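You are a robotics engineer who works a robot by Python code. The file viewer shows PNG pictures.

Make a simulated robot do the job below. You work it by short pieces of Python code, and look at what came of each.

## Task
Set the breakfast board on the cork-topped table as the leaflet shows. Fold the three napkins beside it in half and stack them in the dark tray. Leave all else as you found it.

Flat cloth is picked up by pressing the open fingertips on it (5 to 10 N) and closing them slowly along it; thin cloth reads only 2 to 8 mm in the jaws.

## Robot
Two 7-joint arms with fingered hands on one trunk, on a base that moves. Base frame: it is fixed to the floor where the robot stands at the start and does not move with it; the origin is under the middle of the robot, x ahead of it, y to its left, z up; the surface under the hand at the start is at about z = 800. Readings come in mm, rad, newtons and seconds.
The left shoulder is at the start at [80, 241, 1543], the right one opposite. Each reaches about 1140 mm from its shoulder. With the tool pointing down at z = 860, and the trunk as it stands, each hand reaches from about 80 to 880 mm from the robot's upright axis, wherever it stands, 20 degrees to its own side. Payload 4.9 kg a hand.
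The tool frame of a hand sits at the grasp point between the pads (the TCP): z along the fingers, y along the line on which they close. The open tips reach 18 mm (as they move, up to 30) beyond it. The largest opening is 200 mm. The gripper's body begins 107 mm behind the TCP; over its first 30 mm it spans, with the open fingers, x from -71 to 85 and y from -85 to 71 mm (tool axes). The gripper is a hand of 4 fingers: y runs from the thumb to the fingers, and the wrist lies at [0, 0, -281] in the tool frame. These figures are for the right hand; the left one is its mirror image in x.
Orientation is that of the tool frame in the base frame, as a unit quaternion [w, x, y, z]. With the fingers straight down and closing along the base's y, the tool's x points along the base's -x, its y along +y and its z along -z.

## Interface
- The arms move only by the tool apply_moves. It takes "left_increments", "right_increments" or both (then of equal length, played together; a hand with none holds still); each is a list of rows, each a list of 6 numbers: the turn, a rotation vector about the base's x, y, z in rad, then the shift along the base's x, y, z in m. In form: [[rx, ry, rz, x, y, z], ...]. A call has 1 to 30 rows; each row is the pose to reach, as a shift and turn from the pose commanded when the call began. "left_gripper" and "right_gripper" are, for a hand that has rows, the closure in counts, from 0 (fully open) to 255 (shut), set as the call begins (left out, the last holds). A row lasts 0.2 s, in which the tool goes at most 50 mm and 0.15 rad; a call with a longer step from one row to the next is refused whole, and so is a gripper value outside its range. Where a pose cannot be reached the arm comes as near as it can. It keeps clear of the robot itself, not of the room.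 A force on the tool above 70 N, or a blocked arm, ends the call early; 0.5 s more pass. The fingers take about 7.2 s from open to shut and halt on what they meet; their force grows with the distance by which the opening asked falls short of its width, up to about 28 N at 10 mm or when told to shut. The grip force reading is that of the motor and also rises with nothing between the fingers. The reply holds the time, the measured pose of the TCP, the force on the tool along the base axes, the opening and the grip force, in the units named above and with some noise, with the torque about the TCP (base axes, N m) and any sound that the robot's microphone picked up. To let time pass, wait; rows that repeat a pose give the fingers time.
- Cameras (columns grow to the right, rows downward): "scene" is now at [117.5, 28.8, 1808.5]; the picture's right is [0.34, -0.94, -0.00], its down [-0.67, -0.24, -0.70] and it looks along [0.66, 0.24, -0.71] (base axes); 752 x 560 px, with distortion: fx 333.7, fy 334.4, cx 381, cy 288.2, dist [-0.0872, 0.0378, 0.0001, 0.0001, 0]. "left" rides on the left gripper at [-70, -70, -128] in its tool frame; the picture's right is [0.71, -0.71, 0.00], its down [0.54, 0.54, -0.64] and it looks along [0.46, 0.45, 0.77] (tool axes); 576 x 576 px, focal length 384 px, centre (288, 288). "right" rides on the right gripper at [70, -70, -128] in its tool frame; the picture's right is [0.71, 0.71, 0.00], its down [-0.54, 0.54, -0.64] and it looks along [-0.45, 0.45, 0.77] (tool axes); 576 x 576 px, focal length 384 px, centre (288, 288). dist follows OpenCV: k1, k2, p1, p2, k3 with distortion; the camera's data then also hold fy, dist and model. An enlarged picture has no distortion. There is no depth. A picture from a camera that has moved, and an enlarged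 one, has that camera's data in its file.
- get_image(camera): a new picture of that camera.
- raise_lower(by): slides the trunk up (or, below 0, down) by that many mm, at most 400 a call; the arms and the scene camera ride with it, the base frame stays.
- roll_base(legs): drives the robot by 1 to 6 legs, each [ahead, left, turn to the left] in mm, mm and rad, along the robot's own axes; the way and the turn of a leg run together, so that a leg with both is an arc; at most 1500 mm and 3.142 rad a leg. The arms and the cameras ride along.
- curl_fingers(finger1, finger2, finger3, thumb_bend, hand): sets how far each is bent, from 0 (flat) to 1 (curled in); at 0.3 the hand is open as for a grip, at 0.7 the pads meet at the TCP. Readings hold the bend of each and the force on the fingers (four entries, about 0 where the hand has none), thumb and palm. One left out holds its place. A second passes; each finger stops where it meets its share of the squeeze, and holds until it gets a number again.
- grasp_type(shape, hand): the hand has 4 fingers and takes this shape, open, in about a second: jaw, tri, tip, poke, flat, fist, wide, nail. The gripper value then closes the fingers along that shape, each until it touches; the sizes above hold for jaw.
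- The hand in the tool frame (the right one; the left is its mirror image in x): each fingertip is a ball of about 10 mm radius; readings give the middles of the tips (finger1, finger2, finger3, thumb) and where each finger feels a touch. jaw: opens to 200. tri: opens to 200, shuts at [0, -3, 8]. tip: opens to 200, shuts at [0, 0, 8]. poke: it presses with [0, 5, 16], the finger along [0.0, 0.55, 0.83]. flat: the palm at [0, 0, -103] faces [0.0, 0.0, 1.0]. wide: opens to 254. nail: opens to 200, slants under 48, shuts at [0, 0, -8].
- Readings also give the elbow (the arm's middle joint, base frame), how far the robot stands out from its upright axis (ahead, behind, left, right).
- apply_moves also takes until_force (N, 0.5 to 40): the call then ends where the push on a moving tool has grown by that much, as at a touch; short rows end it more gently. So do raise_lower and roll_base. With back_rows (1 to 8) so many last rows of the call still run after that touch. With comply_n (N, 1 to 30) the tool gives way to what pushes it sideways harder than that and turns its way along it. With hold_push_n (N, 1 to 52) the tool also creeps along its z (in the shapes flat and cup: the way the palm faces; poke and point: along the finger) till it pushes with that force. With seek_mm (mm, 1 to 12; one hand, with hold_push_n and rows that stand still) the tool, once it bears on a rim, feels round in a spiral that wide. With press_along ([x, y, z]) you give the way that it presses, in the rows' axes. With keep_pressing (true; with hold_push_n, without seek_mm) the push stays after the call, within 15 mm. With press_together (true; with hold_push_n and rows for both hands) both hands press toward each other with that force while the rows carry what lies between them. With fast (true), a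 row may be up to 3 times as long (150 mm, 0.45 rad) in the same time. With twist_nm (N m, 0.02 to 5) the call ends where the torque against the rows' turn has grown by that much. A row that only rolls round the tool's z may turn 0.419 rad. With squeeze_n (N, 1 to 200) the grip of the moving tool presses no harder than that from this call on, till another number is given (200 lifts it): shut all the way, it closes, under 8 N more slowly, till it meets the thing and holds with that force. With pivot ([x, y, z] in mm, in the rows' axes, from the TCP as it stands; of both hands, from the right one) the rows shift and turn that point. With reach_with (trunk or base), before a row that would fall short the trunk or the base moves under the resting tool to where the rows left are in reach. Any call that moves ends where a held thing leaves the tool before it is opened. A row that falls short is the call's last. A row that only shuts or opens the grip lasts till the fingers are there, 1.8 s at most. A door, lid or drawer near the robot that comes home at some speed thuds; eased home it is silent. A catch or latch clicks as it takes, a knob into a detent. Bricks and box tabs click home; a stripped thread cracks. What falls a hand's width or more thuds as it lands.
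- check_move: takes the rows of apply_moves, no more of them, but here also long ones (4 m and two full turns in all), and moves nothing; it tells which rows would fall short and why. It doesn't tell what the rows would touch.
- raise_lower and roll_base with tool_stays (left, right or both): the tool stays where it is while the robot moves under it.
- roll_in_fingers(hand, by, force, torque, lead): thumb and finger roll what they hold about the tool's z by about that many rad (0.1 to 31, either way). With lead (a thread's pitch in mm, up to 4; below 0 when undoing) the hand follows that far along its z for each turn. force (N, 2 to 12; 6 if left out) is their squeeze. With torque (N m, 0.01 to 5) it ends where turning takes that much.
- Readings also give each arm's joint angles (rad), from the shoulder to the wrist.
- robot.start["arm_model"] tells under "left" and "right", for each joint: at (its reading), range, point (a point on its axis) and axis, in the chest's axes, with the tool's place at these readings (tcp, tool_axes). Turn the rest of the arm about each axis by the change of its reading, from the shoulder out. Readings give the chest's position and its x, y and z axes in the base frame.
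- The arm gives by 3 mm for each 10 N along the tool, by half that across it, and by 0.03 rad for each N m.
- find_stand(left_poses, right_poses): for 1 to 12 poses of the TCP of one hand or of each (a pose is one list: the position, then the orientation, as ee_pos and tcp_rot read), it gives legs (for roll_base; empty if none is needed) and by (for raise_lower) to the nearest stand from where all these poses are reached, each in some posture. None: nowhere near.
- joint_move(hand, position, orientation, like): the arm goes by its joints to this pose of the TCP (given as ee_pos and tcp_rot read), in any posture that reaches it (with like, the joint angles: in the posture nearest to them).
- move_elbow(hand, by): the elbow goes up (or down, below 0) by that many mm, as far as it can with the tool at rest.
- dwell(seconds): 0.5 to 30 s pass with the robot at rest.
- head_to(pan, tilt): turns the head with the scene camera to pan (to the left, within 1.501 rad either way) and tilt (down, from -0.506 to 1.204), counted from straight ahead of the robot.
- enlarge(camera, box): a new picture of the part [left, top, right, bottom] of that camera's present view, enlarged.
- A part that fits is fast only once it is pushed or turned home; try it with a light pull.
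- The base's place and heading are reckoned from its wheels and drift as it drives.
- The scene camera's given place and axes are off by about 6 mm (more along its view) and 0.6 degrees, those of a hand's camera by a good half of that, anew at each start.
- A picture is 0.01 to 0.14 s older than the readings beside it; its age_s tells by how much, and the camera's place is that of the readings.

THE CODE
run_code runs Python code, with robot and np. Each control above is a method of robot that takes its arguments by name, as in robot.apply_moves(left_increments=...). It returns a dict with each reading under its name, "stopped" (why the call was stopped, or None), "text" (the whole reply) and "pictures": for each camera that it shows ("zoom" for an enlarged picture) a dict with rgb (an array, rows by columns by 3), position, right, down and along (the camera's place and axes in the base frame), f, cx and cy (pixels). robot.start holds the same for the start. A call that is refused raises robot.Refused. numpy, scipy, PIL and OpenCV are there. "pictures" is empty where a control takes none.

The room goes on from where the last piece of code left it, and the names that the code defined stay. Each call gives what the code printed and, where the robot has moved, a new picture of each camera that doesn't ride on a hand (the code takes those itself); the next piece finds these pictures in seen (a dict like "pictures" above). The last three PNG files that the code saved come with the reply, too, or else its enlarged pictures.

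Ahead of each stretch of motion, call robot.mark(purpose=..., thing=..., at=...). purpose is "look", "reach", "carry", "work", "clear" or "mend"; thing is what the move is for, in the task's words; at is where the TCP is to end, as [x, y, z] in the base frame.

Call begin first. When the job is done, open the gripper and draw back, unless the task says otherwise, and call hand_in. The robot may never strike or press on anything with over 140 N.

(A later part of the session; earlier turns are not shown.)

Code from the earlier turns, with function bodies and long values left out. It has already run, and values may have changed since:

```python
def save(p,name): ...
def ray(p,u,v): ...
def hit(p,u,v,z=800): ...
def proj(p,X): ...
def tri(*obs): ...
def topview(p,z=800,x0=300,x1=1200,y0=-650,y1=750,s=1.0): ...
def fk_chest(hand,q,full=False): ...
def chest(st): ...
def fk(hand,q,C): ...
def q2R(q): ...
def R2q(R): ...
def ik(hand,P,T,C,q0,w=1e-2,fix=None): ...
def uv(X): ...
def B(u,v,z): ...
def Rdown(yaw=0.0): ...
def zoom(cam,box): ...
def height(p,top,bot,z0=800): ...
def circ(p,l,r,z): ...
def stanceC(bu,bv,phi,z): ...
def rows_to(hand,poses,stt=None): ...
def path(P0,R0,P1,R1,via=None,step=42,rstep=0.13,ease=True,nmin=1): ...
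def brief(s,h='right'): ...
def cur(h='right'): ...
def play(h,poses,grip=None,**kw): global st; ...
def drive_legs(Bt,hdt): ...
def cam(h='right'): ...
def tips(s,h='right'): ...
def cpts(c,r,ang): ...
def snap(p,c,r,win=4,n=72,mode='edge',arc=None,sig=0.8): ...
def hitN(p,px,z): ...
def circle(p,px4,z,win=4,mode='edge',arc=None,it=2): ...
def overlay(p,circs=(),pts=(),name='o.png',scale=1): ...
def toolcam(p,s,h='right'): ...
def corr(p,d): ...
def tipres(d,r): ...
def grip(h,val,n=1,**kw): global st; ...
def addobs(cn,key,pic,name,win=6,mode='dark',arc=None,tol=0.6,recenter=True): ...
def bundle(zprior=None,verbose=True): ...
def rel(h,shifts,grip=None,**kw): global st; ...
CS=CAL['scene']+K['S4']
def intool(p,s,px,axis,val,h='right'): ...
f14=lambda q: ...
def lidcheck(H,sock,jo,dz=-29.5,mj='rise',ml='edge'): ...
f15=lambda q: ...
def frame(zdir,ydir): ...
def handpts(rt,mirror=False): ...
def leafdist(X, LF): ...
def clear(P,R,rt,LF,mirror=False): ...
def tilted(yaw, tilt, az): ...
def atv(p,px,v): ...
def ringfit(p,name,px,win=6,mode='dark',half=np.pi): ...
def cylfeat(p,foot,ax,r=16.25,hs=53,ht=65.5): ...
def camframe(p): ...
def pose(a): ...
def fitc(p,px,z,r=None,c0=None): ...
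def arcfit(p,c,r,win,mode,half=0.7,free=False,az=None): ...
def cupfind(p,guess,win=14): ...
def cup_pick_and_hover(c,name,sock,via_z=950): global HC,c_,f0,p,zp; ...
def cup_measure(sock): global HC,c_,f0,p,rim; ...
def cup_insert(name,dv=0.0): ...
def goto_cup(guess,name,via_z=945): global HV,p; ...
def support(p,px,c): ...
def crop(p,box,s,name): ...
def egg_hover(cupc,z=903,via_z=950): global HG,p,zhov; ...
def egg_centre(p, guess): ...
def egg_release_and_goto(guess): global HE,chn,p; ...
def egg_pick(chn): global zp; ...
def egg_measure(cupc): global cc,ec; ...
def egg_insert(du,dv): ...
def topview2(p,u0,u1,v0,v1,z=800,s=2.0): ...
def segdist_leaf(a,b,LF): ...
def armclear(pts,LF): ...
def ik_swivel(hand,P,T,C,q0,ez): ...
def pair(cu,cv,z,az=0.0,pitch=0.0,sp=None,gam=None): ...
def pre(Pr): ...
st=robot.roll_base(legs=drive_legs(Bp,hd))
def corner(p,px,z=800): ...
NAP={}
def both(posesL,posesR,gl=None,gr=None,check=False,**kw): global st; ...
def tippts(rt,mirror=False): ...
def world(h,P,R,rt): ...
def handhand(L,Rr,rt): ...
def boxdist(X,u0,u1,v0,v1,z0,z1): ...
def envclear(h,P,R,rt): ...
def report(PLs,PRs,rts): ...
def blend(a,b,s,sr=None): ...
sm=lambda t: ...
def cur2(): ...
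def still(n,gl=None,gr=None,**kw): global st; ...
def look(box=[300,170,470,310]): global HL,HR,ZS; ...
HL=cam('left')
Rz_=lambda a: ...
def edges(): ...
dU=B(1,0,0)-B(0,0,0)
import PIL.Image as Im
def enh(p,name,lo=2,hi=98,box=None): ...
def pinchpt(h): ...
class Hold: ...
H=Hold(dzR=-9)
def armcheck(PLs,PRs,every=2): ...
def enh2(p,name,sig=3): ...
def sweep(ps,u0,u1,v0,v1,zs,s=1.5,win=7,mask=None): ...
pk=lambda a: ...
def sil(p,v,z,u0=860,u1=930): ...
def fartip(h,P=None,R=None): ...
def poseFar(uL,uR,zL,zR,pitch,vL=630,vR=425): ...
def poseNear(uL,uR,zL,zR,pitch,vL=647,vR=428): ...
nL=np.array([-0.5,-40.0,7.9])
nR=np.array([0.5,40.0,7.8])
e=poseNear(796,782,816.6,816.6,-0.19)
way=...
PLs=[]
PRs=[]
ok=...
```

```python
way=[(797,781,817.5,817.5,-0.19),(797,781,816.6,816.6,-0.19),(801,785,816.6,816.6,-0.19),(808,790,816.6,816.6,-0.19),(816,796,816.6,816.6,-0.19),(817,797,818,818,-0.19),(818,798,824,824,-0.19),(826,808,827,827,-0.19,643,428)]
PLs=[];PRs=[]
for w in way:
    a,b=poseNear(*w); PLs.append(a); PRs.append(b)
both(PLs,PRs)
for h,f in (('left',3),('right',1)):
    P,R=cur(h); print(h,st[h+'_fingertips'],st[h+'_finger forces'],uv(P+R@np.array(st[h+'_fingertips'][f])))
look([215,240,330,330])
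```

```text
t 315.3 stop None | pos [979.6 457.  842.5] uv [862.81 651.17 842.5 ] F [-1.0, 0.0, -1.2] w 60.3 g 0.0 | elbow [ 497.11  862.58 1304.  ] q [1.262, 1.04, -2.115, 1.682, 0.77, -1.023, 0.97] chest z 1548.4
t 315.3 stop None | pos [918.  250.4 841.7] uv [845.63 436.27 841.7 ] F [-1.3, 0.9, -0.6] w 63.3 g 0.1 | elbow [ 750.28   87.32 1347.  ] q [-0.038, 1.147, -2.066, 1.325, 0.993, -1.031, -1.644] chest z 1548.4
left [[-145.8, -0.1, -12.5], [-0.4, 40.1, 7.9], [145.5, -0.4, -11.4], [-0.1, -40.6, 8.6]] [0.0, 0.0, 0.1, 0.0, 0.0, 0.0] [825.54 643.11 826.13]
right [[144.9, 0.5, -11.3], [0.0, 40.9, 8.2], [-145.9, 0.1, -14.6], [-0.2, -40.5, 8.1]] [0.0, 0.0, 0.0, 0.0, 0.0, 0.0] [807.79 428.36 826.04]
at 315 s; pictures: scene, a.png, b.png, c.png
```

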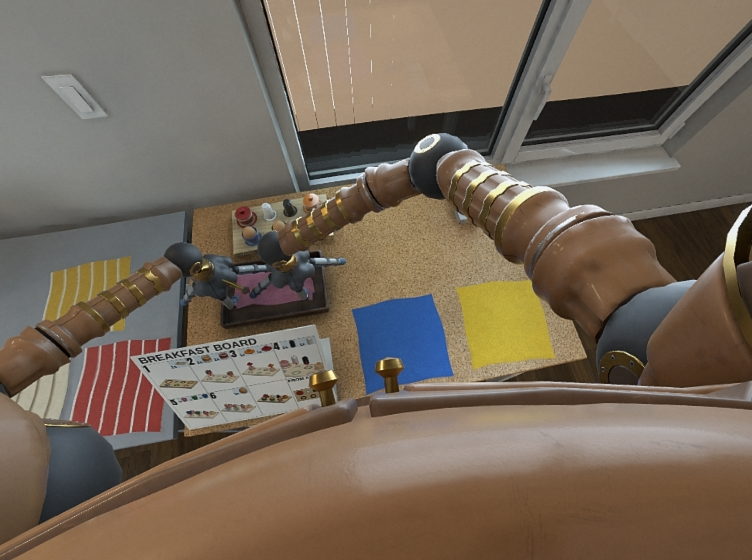

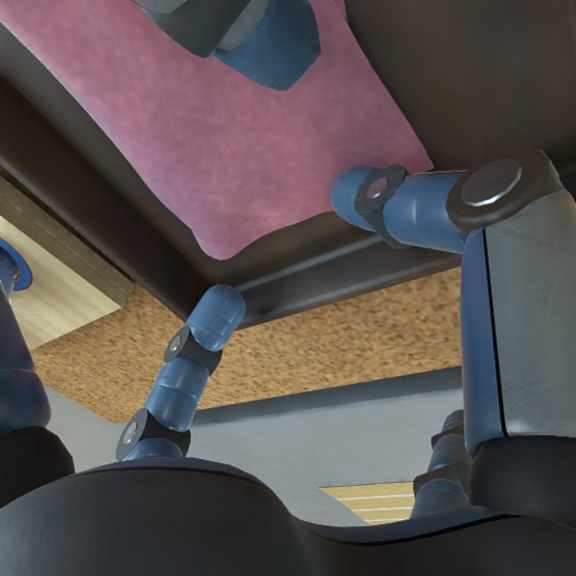

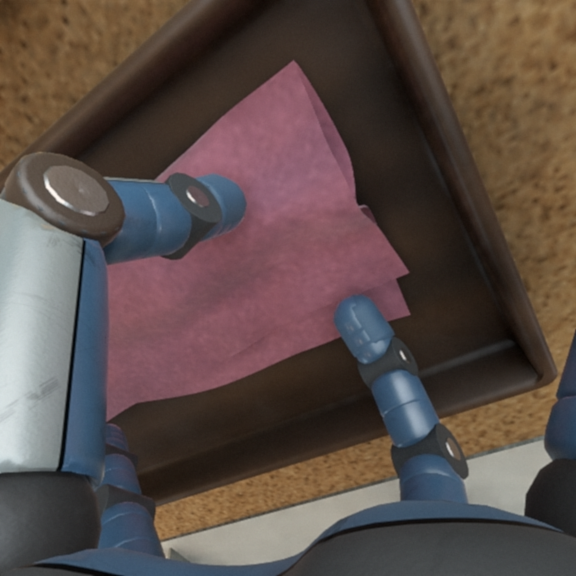

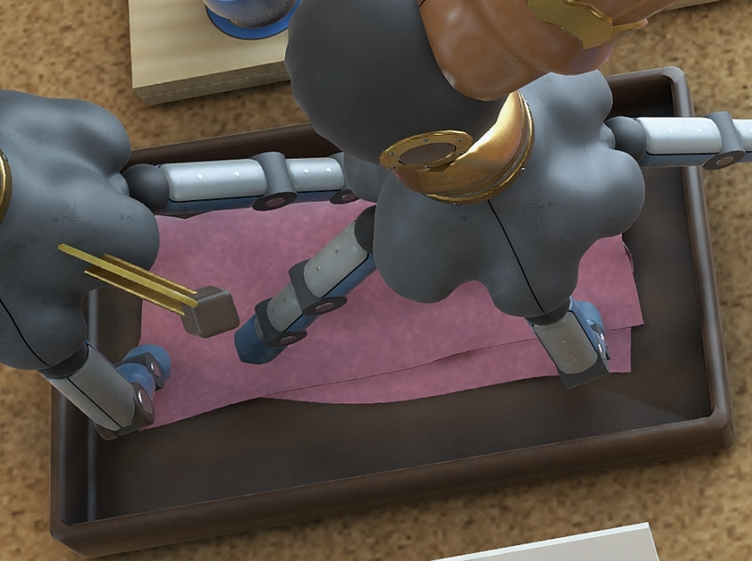

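```python
Z3=zoom('left',[150,130,350,330]); save(Z3,'a.png')
Z2=zoom('right',[240,40,440,340]); save(Z2,'b.png')
Z1=zoom('scene',[222,262,282,322]); save(Z1,'c.png')
Zs=corr(ZS,CS)
for n,px,z in (('topNL',(140,431),810),('topNR',(644,323),812),('botNR',(631,371),808),('topM',(400,368),811),('botM',(400,401),808),('cross',(260,397),810)):
    print(n,uv(hit(Zs,*px,z)).round())
for px in ((434,168),(345,20),(216,260),(195,240),(250,240),(300,222),(100,135)):
    print(px,uv(hit(HL,*px,812)).round(),uv(hit(HL,*px,825)).round())
```

```text
topNL [801. 655. 810.]
topNR [809. 398. 812.]
botNR [785. 408. 808.]
topM [809. 523. 811.]
botM [792. 526. 808.]
cross [807. 595. 810.]
(434, 168) [798. 652. 812.] [797. 645. 825.]
(345, 20) [805. 590. 812.] [803. 588. 825.]
(216, 260) [915. 649. 812.] [903. 642. 825.]
(195, 240) [915. 634. 812.] [904. 628. 825.]
(250, 240) [889. 647. 812.] [879. 640. 825.]
(300, 222) [860. 649. 812.] [853. 642. 825.]
(100, 135) [912. 571. 812.] [901. 571. 825.]
at 315 s; pictures: a.png, b.png, c.png
```

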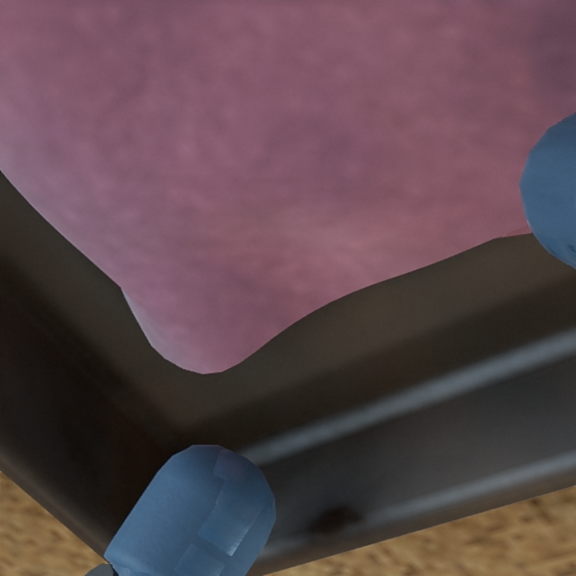

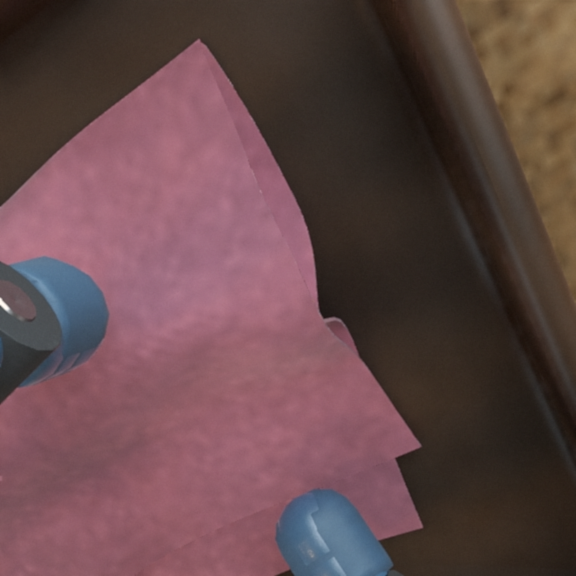

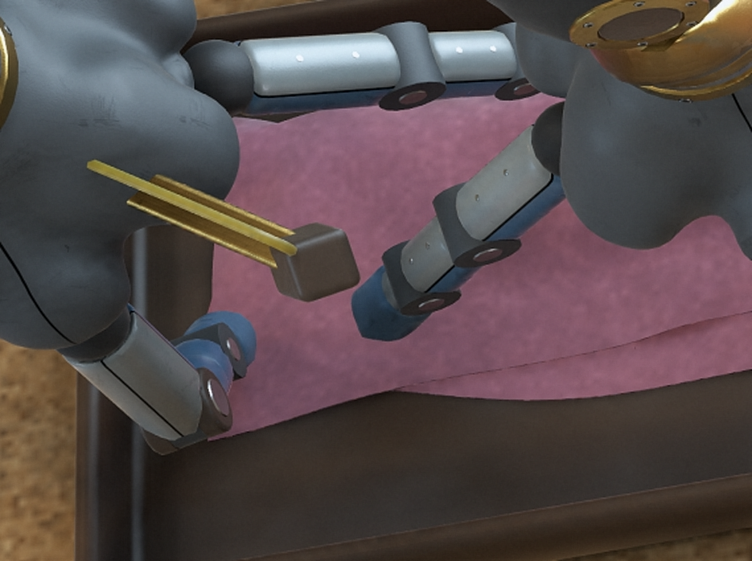

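```python
def poseNear2(uL,uR,zL,zR,pL,pR,vL=647,vR=428):
    return poseNear(uL,uR,zL,zR,pL,vL,vR)[0],poseNear(uL,uR,zL,zR,pR,vL,vR)[1]
way=[(818,801,828,828,-0.19,-0.11,645,428),(809,794,824,824,-0.19,-0.04),(807,792,819,819,-0.19,-0.02),(807,792,816.7,816.7,-0.19,-0.02)]
PLs=[];PRs=[]
for w in way:
    a,b=poseNear2(*w); PLs.append(a); PRs.append(b)
report(PLs,PRs,40)
for h,(P,R) in (('left',PLs[-1]),('right',PRs[-1])):
    print(h,[uv(P+R@np.array(t)).round(1) for t in st[h+'_fingertips']])
```

```text
[855. 653. 844.] [839. 436. 840.] rt 40 hh 24 {'leaf': 139, 'tray': 15, 'board': 84, 'holder': 425}
[846. 655. 840.] [833. 436. 833.] rt 40 hh 18 {'leaf': 129, 'tray': 11, 'board': 90, 'holder': 426}
[844. 655. 835.] [831. 436. 828.] rt 40 hh 17 {'leaf': 126, 'tray': 10, 'board': 90, 'holder': 427}
[844. 655. 832.] [831. 436. 825.] rt 40 hh 17 {'leaf': 125, 'tray': 9, 'board': 90, 'holder': 427}
left [array([868.5, 512.1, 850.3]), array([884. , 662.4, 832.3]), array([813.9, 797.9, 837.4]), array([806.5, 647.3, 815.9])]
right [array([858.4, 293.9, 836.5]), array([791. , 428.3, 816.3]), array([802.3, 579.3, 839.8]), array([870.8, 444.3, 817.8])]
at 315 s; pictures: none, as the robot has not moved
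```

```python
nL=np.array([-0.1,-40.6,8.4]); nR=np.array([0.3,52.5,8.0])
way=[(820,803,829,829,-0.19,-0.13,645,426),(814,797,828,828,-0.19,-0.08,646,424),(809,793,826,826,-0.19,-0.03,647,422),(807,792,823,823,-0.19,-0.015,647,421),(807,792,819,819,-0.19,-0.015,647,421),(807,792,816.6,816.6,-0.19,-0.015,647,421)]
PLs=[];PRs=[]
for w in way:
    a,b=poseNear2(*w); PLs.append(a); PRs.append(b)
cl=min(min(min(envclear('left',*a,41).values()),min(envclear('right',*b,53).values()),handhand(a,b,50)) for a,b in zip(PLs,PRs)); print(cl)
if cl>1:
    robot.mark(purpose='mend',thing='pink napkin',at=[float(x) for x in PRs[-1][0]])
    both(PLs,PRs,gr=145)
    for h in ('left','right'):
        P,R=cur(h); print(h,st[h+'_fingertips'],st[h+'_finger forces'],[uv(P+R@np.array(st[h+'_fingertips'][f])).round(1) for f in (1,3)])
    look([215,240,330,330])
```

```text
7.47935469329895
t 316.9 stop None | pos [961.2 465.  833.4] uv [843.15 655.16 833.4 ] F [-0.5, -0.6, 1.9] w 60.3 g 0.1 | elbow [ 484.68  868.11 1303.  ] q [1.295, 1.042, -2.155, 1.7, 0.752, -1.002, 0.972] chest z 1547.9
t 316.9 stop None | pos [914.6 246.2 826.1] uv [843.18 431.45 826.1 ] F [1.1, 2.1, 3.2] w 88.1 g 0.0 | elbow [ 742.95   92.92 1335.  ] q [-0.049, 1.112, -2.005, 1.171, 1.243, -1.018, -1.915] chest z 1547.9
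left [[-145.8, -0.1, -12.5], [-0.4, 40.1, 7.9], [145.5, -0.4, -11.4], [0.3, -39.9, 8.0]] [0.0, 0.0, 0.0, 0.1, 0.0, 0.0] [array([883.4, 662.3, 833.4]), array([806.2, 647.9, 817.8])]
right [[144.9, 0.5, -11.3], [1.5, 52.7, 7.7], [-146.1, -0.5, -13.7], [0.3, -52.5, 7.8]] [0.0, 0.0, 0.0, 0.1, 0.0, 0.1] [array([791.9, 419.6, 817.8]), array([894.8, 441.5, 818.9])]
at 317 s; pictures: scene, a.png, b.png, c.png
```

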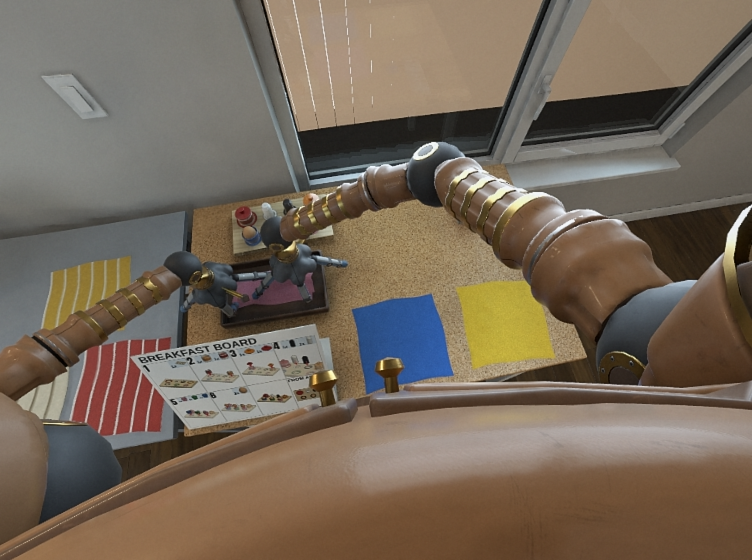

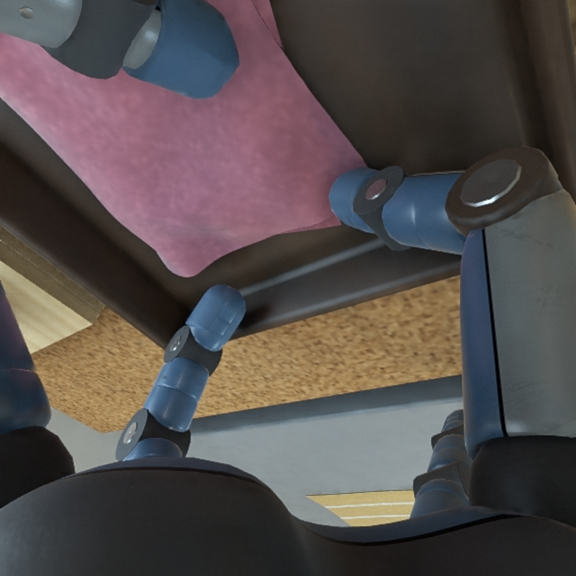

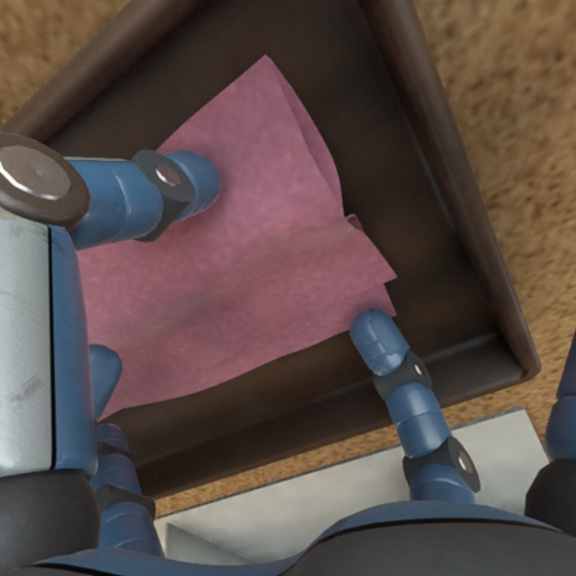

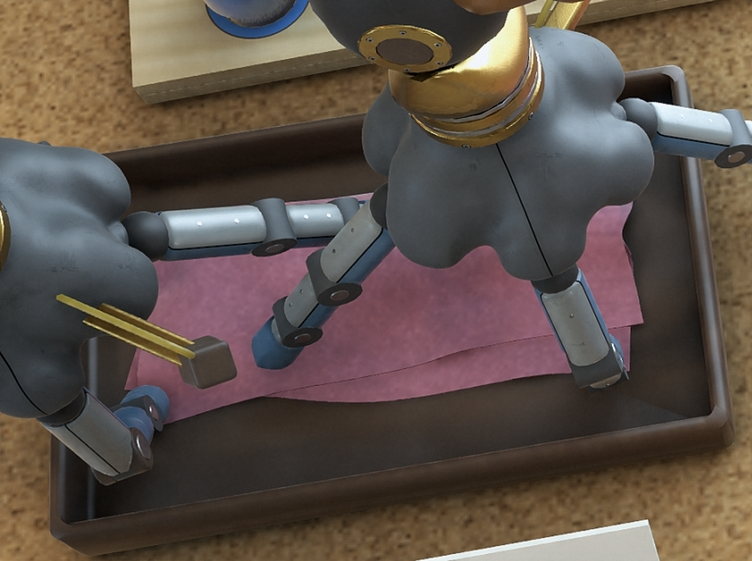

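```python
still(4,gr=170)
for h in ('left','right'):
    P,R=cur(h); print(h,[uv(P+R@np.array(st[h+'_fingertips'][f])).round(1) for f in (1,3)])
look([215,240,330,330])
```

```text
t 317.9 stop stopped in row 2 (right hand): the held thing left the tool; the commanded pose is now the measured one | pos [961.4 465.  833.3] uv [843.35 655.2  833.3 ] F [-0.1, -0.5, 1.9] w 61.0 g 0.1 | elbow [ 484.68  868.11 1303.  ] q [1.295, 1.044, -2.155, 1.702, 0.754, -1.002, 0.972] chest z 1547.8
t 317.9 stop stopped in row 2 (right hand): the held thing left the tool; the commanded pose is now the measured one | pos [914.9 246.2 825.3] uv [843.48 431.51 825.3 ] F [1.3, 1.9, 1.2] w 65.9 g 0.2 | elbow [ 743.16   91.94 1334.  ] q [-0.049, 1.112, -2.005, 1.173, 1.239, -1.016, -1.911] chest z 1547.8
left [[-145.8, -0.1, -12.5], [-0.4, 40.1, 7.9], [145.5, -0.4, -11.4], [0.3, -39.9, 8.0]] [0.0, 0.0, 0.0, 0.0, 0.0, 0.0] None
right [[136.9, -0.6, -5.5], [-0.3, 34.1, 5.2], [-138.8, 0.2, -7.2], [0.2, -38.2, 5.3]] [0.0, 0.1, 0.0, 0.1, 0.1, 0.1] None
left [array([883.6, 662.3, 833.3]), array([806.4, 648. , 817.7])]
right [array([810.1, 425.1, 819.6]), array([881. , 438.9, 820.5])]
at 318 s; pictures: scene, a.png, b.png, c.png
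```

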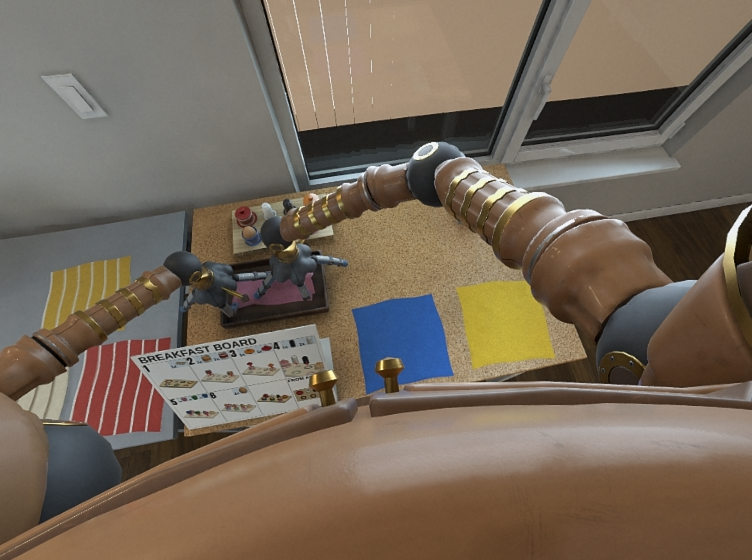

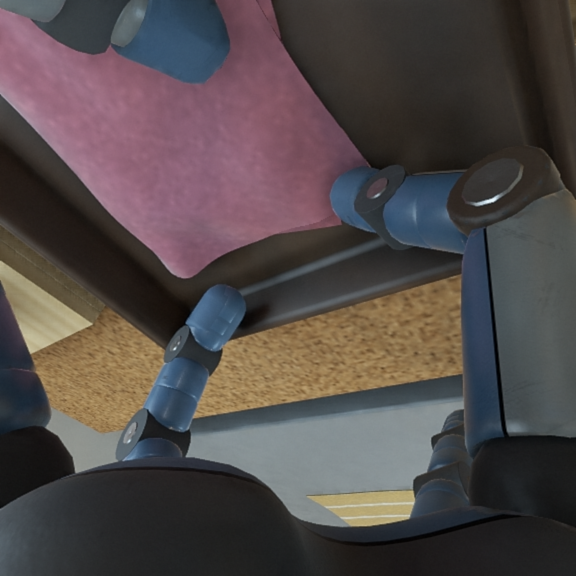

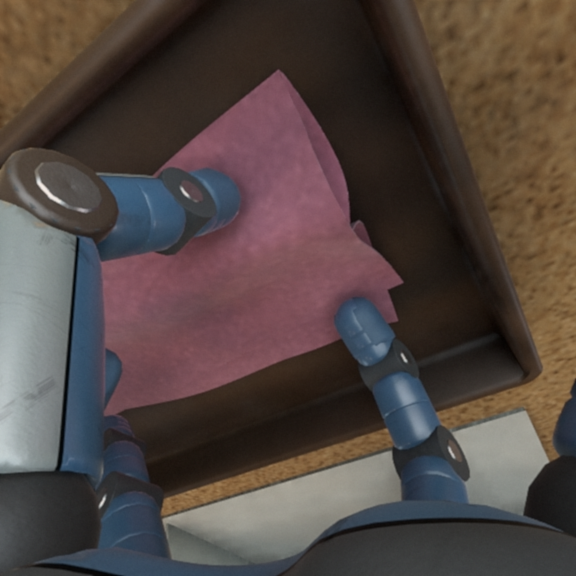

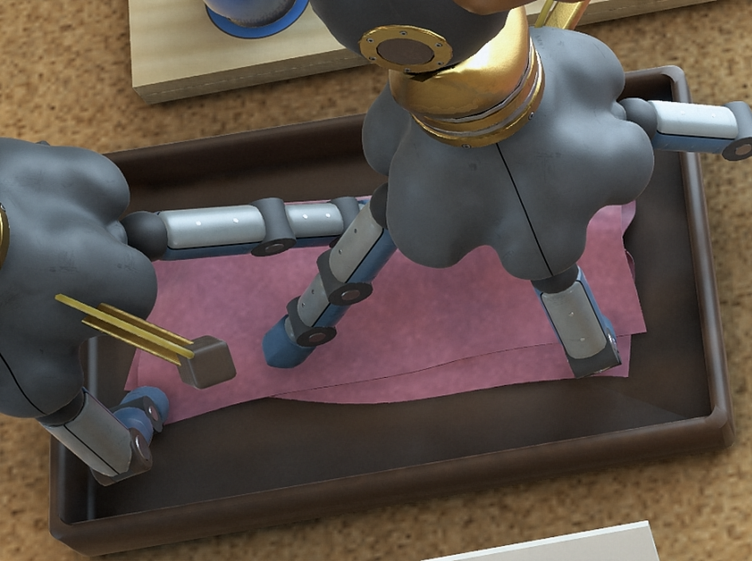

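```python
L0=cur('left'); R0=cur('right')
PLs=[(L0[0]+dU*d+np.array([0,0,-1.2]),L0[1]) for d in (0,4,10,16,19)]
PRs=[(R0[0]+np.array([0,0,-2.0]),R0[1])]*5
both(PLs,PRs)
for h in ('left','right'):
    P,R=cur(h); print(h,st[h+'_fingertips'],[uv(P+R@np.array(st[h+'_fingertips'][f])).round(1) for f in (1,3)])
look([215,240,330,330])
```

```text
t 319.7 stop None | pos [979.8 460.7 833.6] uv [862.24 654.83 833.6 ] F [-1.5, 0.5, 2.8] w 61.0 g 0.1 | elbow [ 499.48  861.04 1302.  ] q [1.255, 1.038, -2.121, 1.655, 0.785, -1.002, 0.948] chest z 1547.8
t 319.7 stop None | pos [915.7 246.2 826.2] uv [844.26 431.68 826.2 ] F [2.8, 0.8, 6.9] w 65.9 g 0.0 | elbow [ 742.95   92.92 1334.  ] q [-0.051, 1.112, -2.002, 1.166, 1.248, -1.019, -1.923] chest z 1547.8
left [[-145.8, -0.1, -12.5], [-0.4, 40.1, 7.9], [145.5, -0.4, -11.4], [0.0, -40.9, 8.5]] [array([902.5, 661.9, 833.6]), array([824.5, 647.2, 817.4])]
right [[145.7, 0.4, -13.1], [-0.1, 41.8, 8.3], [-143.6, 0.2, -10.3], [0.0, -43.7, 8.3]] [array([803.3, 423.5, 817.5]), array([887.2, 440.3, 818.3])]
at 320 s; pictures: scene, a.png, b.png, c.png
```

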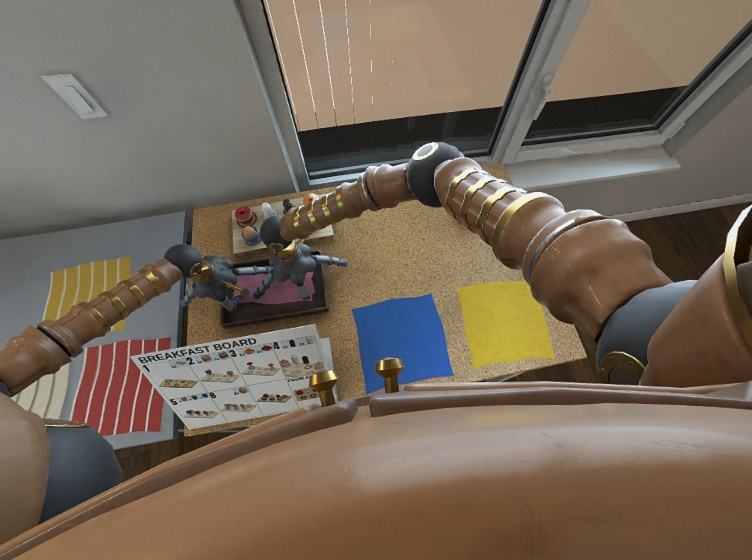

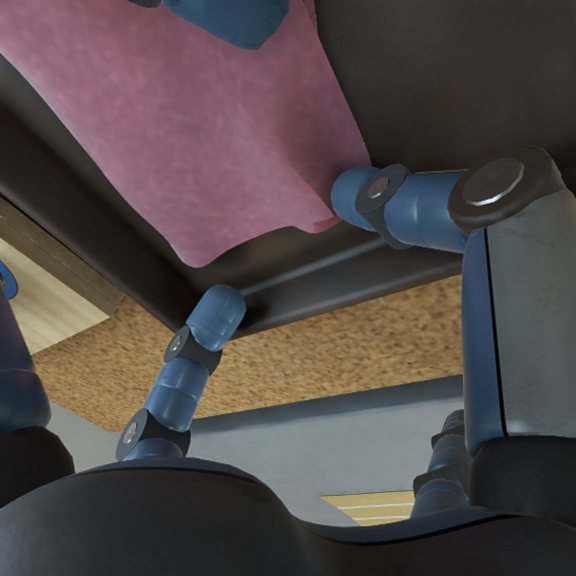

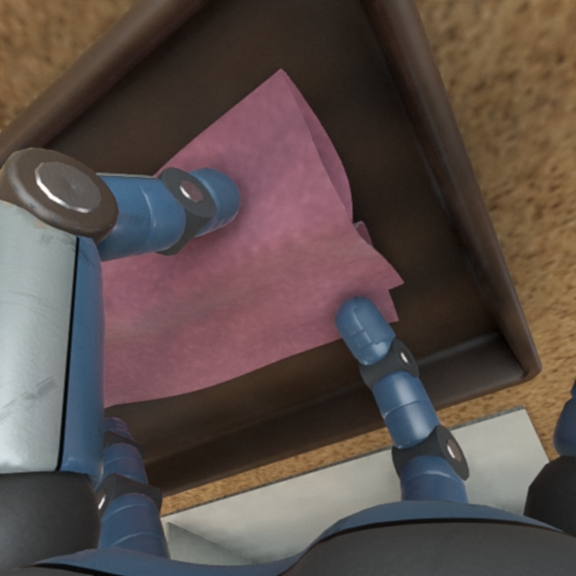

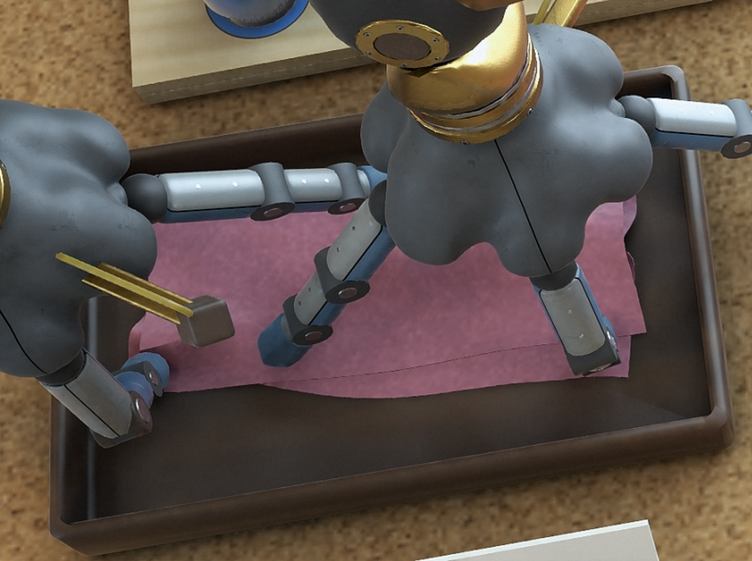

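```python
L0=cur('left'); dV=B(0,1,0)-B(0,0,0)
PLs=[(L0[0]+dU*d+dV*e_+np.array([0,0,z]),L0[1]) for d,e_,z in ((0,0,4),(2,-3,11),(8,-10,14))]
play('left',PLs)
for h in ('left','right'):
    P,R=cur(h); print(h,st[h+'_fingertips'],[uv(P+R@np.array(st[h+'_fingertips'][f])).round(1) for f in (1,3)])
look([215,240,330,330])
Z1=zoom('scene',[222,262,272,312]); save(Z1,'b.png')
```

```text
t 320.8 stop None | pos [986.3 449.7 846. ] uv [870.89 645.42 846.  ] F [0.1, 0.6, -1.3] w 59.9 g 0.0 | elbow [ 505.77  860.33 1304.  ] q [1.239, 1.04, -2.098, 1.674, 0.784, -1.03, 0.963] chest z 1547.8
left [[-145.8, -0.1, -12.5], [-0.4, 40.1, 7.9], [145.5, -0.4, -11.4], [0.0, -40.1, 8.0]] [array([911.1, 652.5, 846. ]), array([833.8, 637.9, 830.4])]
right [[145.7, 0.4, -13.1], [0.2, 43.1, 8.6], [-143.6, 0.2, -10.3], [0.0, -43.7, 8.3]] [array([802.2, 422.5, 817. ]), array([887.3, 439.9, 818.1])]
at 321 s; pictures: scene, a.png, c.png, b.png
```

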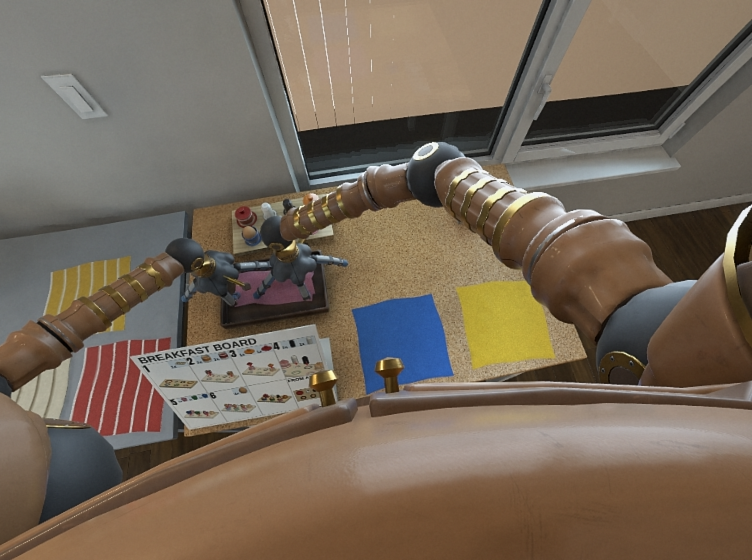

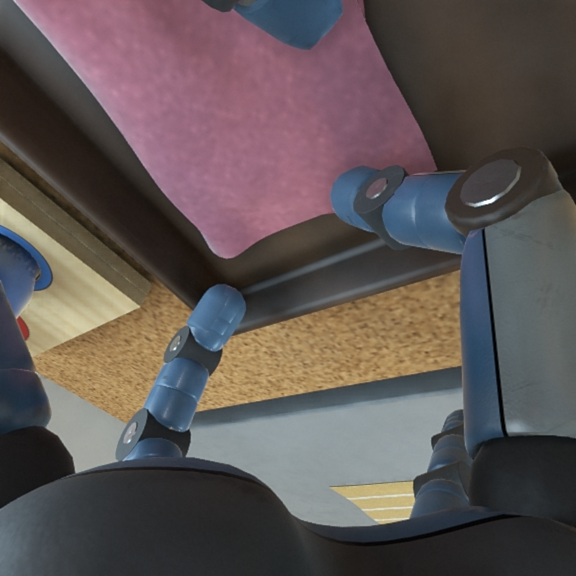

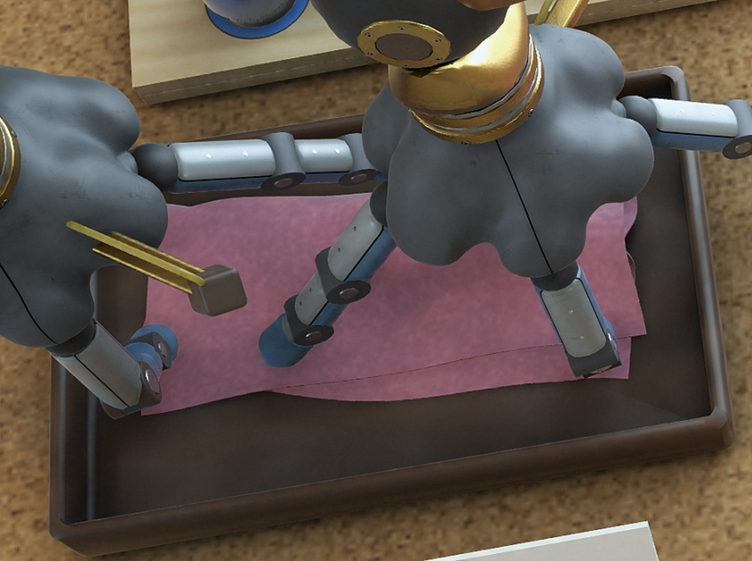

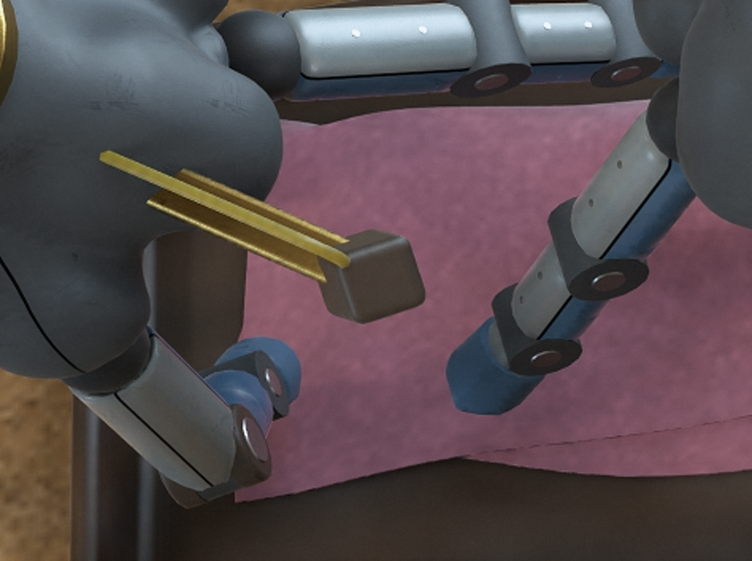

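```python
fL=np.array([-0.4,40.1,7.9]); nR=np.array([0.3,52.5,7.9])
def PL_far(u,v,z,p):
    R=H.at(860,522.5,840,pitch=p)[0][1]; return (B(u,v,z)-R@fL,R)
def PR_near(u,v,z,p):
    R=H.at(860,522.5,840,pitch=p)[1][1]; return (B(u,v,z)-R@nR,R)
PLs=[PL_far(*w) for w in ((908,650,851,-0.17),(901,646,853,-0.14),(895,642,852,-0.11),(892,640,848,-0.1),(892,640,843,-0.1),(892,640,839,-0.1))]
PRs=[PR_near(*w) for w in ((792,421,823,-0.015),(790,421,825,-0.015),(789,421,825,-0.015),(789,421,823,-0.015),(789,421,819.5,-0.015),(789,421,817.2,-0.015))]
cl=min(min(min(envclear('left',*a,41).values()),min(envclear('right',*b,53).values()),handhand(a,b,50)) for a,b in zip(PLs,PRs)); print(cl)
if cl>1:
    robot.mark(purpose='mend',thing='pink napkin',at=[float(x) for x in PRs[-1][0]])
    both(PLs,PRs,gr=145)
    for h in ('left','right'):
        P,R=cur(h); print(h,st[h+'_fingertips'],st[h+'_finger forces'],[uv(P+R@np.array(st[h+'_fingertips'][f])).round(1) for f in (1,3)])
    look([215,240,330,330])
```

```text
11.738101816572012
t 322.4 stop None | pos [964.  441.2 842.4] uv [850.85 632.46 842.4 ] F [-0.1, 0.3, 0.7] w 59.9 g 0.0 | elbow [ 519.17  855.01 1307.  ] q [1.201, 1.047, -2.1, 1.667, 0.862, -1.093, 0.96] chest z 1547.7
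t 322.4 stop None | pos [910.  248.  826.2] uv [838.31 432.25 826.2 ] F [-1.1, -1.2, 7.3] w 86.6 g 0.1 | elbow [ 742.18   91.73 1333.  ] q [-0.047, 1.108, -2.0, 1.178, 1.244, -1.025, -1.915] chest z 1547.7
left [[-145.8, -0.1, -12.5], [-0.4, 40.1, 7.9], [145.5, -0.4, -11.4], [0.0, -40.1, 8.0]] [0.0, 0.1, 0.0, 0.1, 0.0, 0.1] [array([890.9, 639.5, 838.8]), array([812.5, 625. , 830.2])]
right [[145.7, 0.4, -13.1], [0.3, 52.9, 8.5], [-143.6, 0.2, -10.3], [-0.1, -52.8, 8.0]] [0.1, 0.0, 0.0, 0.1, 0.0, 0.0] [array([786.5, 421.5, 817.5]), array([890.1, 442.8, 818.4])]
at 322 s; pictures: scene, a.png, b.png, c.png
```

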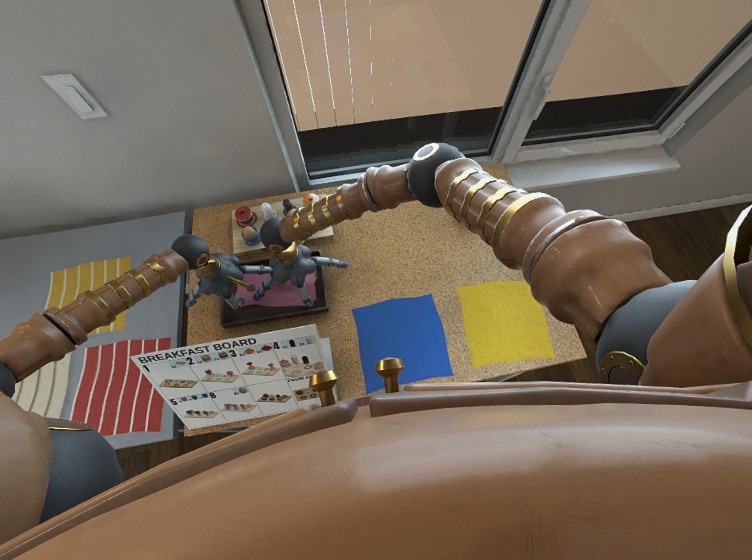

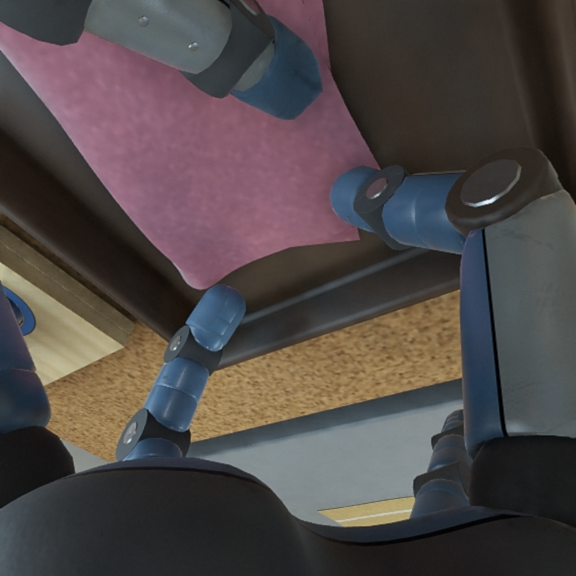

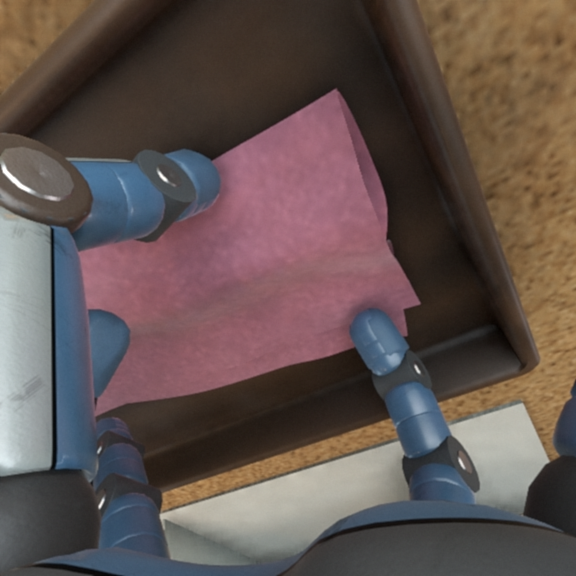

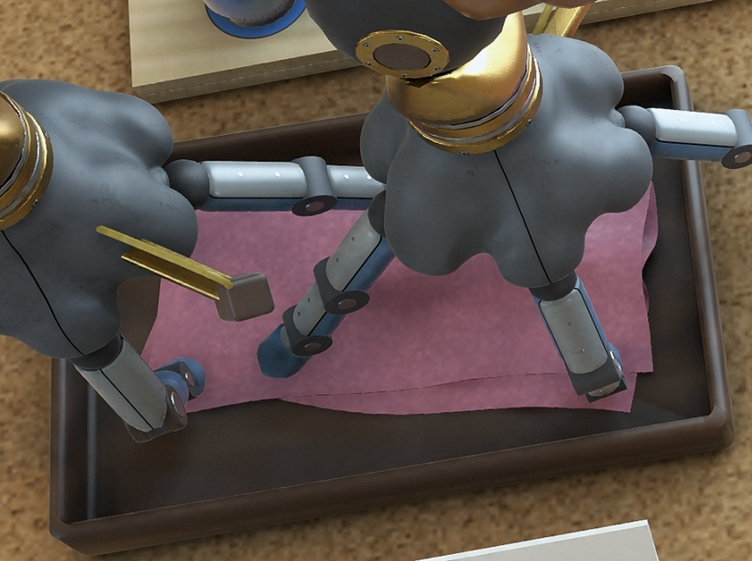

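```python
L0=cur('left'); R0=cur('right'); up=np.array([0,0,1.])
PLs=[(L0[0]+dU*d+up*z,L0[1]) for d,z in ((0,-3),(4,-5),(10,-5),(16,-5),(19,-5),(19,-2),(19,6),(19,16),(19,28))]
PRs=[(R0[0]+dU*d+up*z,R0[1]) for d,z in ((2,1.2),(7,1.4),(13,1.4),(19,1.4),(22,1.4),(22,5),(22,14),(22,27),(22,42))]
cl=min(min(min(envclear('left',*a,41).values()),min(envclear('right',*b,53).values()),handhand(a,b,50)) for a,b in zip(PLs,PRs)); print(cl)
report(PLs[4:5],PRs[4:5],53)
if cl>-1:
    both(PLs,PRs)
    look([215,240,330,330])
```

```text
0.28012426927580414
[870. 632. 837.] [860. 432. 828.] rt 53 hh 13 {'leaf': 178, 'tray': 0, 'board': 53, 'holder': 416}
t 324.7 stop None | pos [983.3 437.  870.8] uv [870.6  632.38 870.8 ] F [-1.0, 1.2, -0.9] w 59.9 g 0.0 | elbow [ 532.65  858.91 1321.  ] q [1.175, 1.084, -2.054, 1.684, 0.908, -1.126, 0.958] chest z 1547.3
t 324.7 stop None | pos [932.8 242.3 865.2] uv [861.8  431.43 865.2 ] F [-0.6, 1.8, -1.9] w 84.7 g 0.0 | elbow [ 756.42   82.5  1357.  ] q [-0.021, 1.169, -1.986, 1.227, 1.269, -1.059, -1.918] chest z 1547.3
at 325 s; pictures: scene, a.png, b.png, c.png
```

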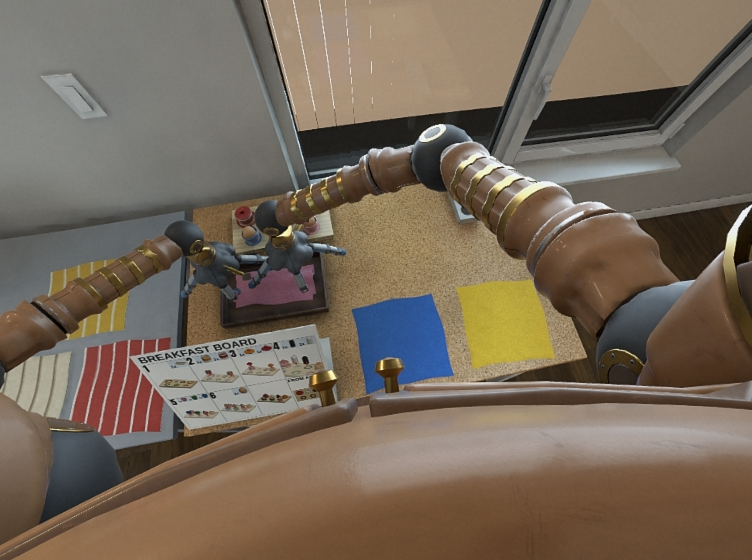

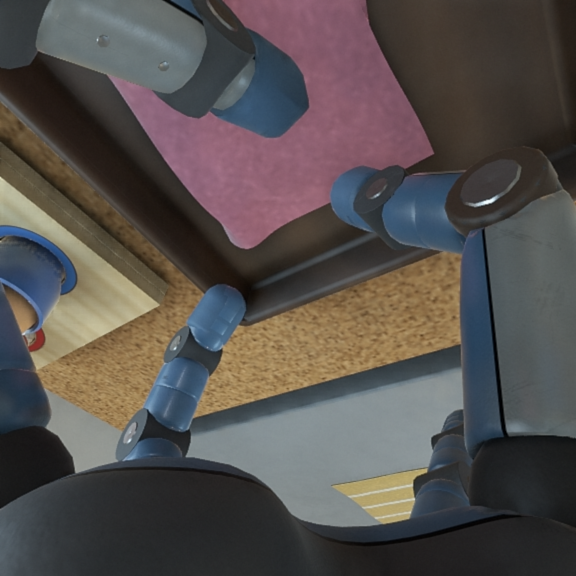

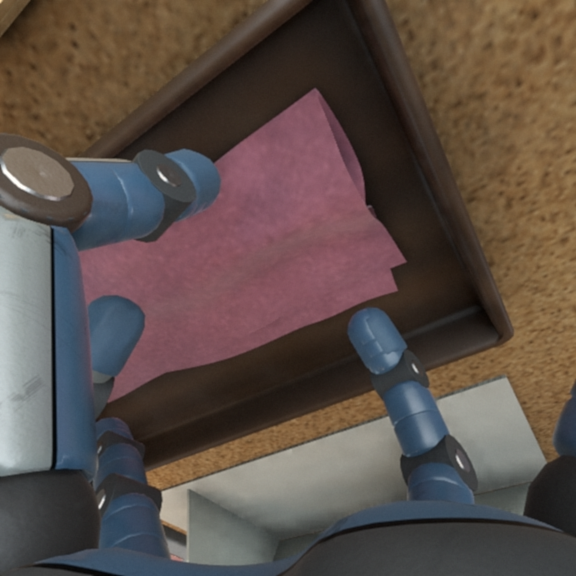

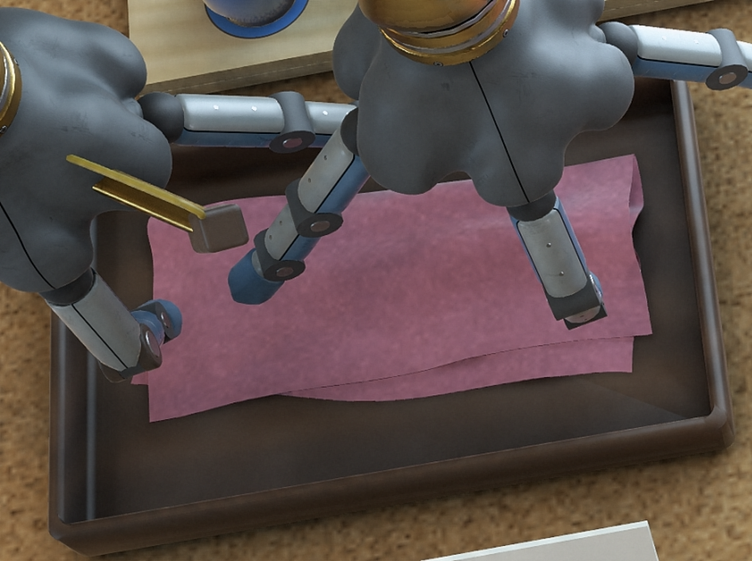

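```python
Zs=corr(ZS,CS)
for n,px,z in (('topNL',(150,421),810),('botNL',(132,383),808),('topNR',(652,333),812),('botNR',(632,371),808),('topM',(400,372),811),('botM',(400,400),808),('foldR',(635,154),811),('foldL',(150,220),820),('foldL2',(240,198),820)):
    print(n,uv(hit(Zs,*px,z)).round())
for px in ((50,498),(720,392),(681,42)): pass
Z1=zoom('scene',[335,270,485,400]); save(Z1,'a.png'); Zc=corr(Z1,CS)
Im.fromarray(topview2(Zc,440,780,0,340,801.5,2)).save('b.png')
print(NAP)
Z2=zoom('scene',[205,235,345,335]); save(Z2,'c.png')
```

```text
topNL [805. 650. 810.]
botNL [828. 659. 808.]
topNR [802. 394. 812.]
botNR [785. 407. 808.]
topM [806. 523. 811.]
botM [792. 525. 808.]
foldR [907. 391. 811.]
foldL [914. 643. 820.]
foldL2 [917. 596. 820.]
{'pink': array([[1043.55,  280.3 ],
       [1023.53,   22.55],
       [ 762.9 ,   41.43],
       [ 780.73,  299.51]]), 'blue': array([[731.44, 292.95],
       [734.15,  33.95],
       [471.14,  35.86],
       [468.77, 295.99]]), 'yellow': array([[ 739.47,  -49.34],
       [ 717.43, -306.33],
       [ 457.21, -280.76],
       [ 476.15,  -24.18]])}
at 325 s; pictures: a.png, b.png, c.png
```

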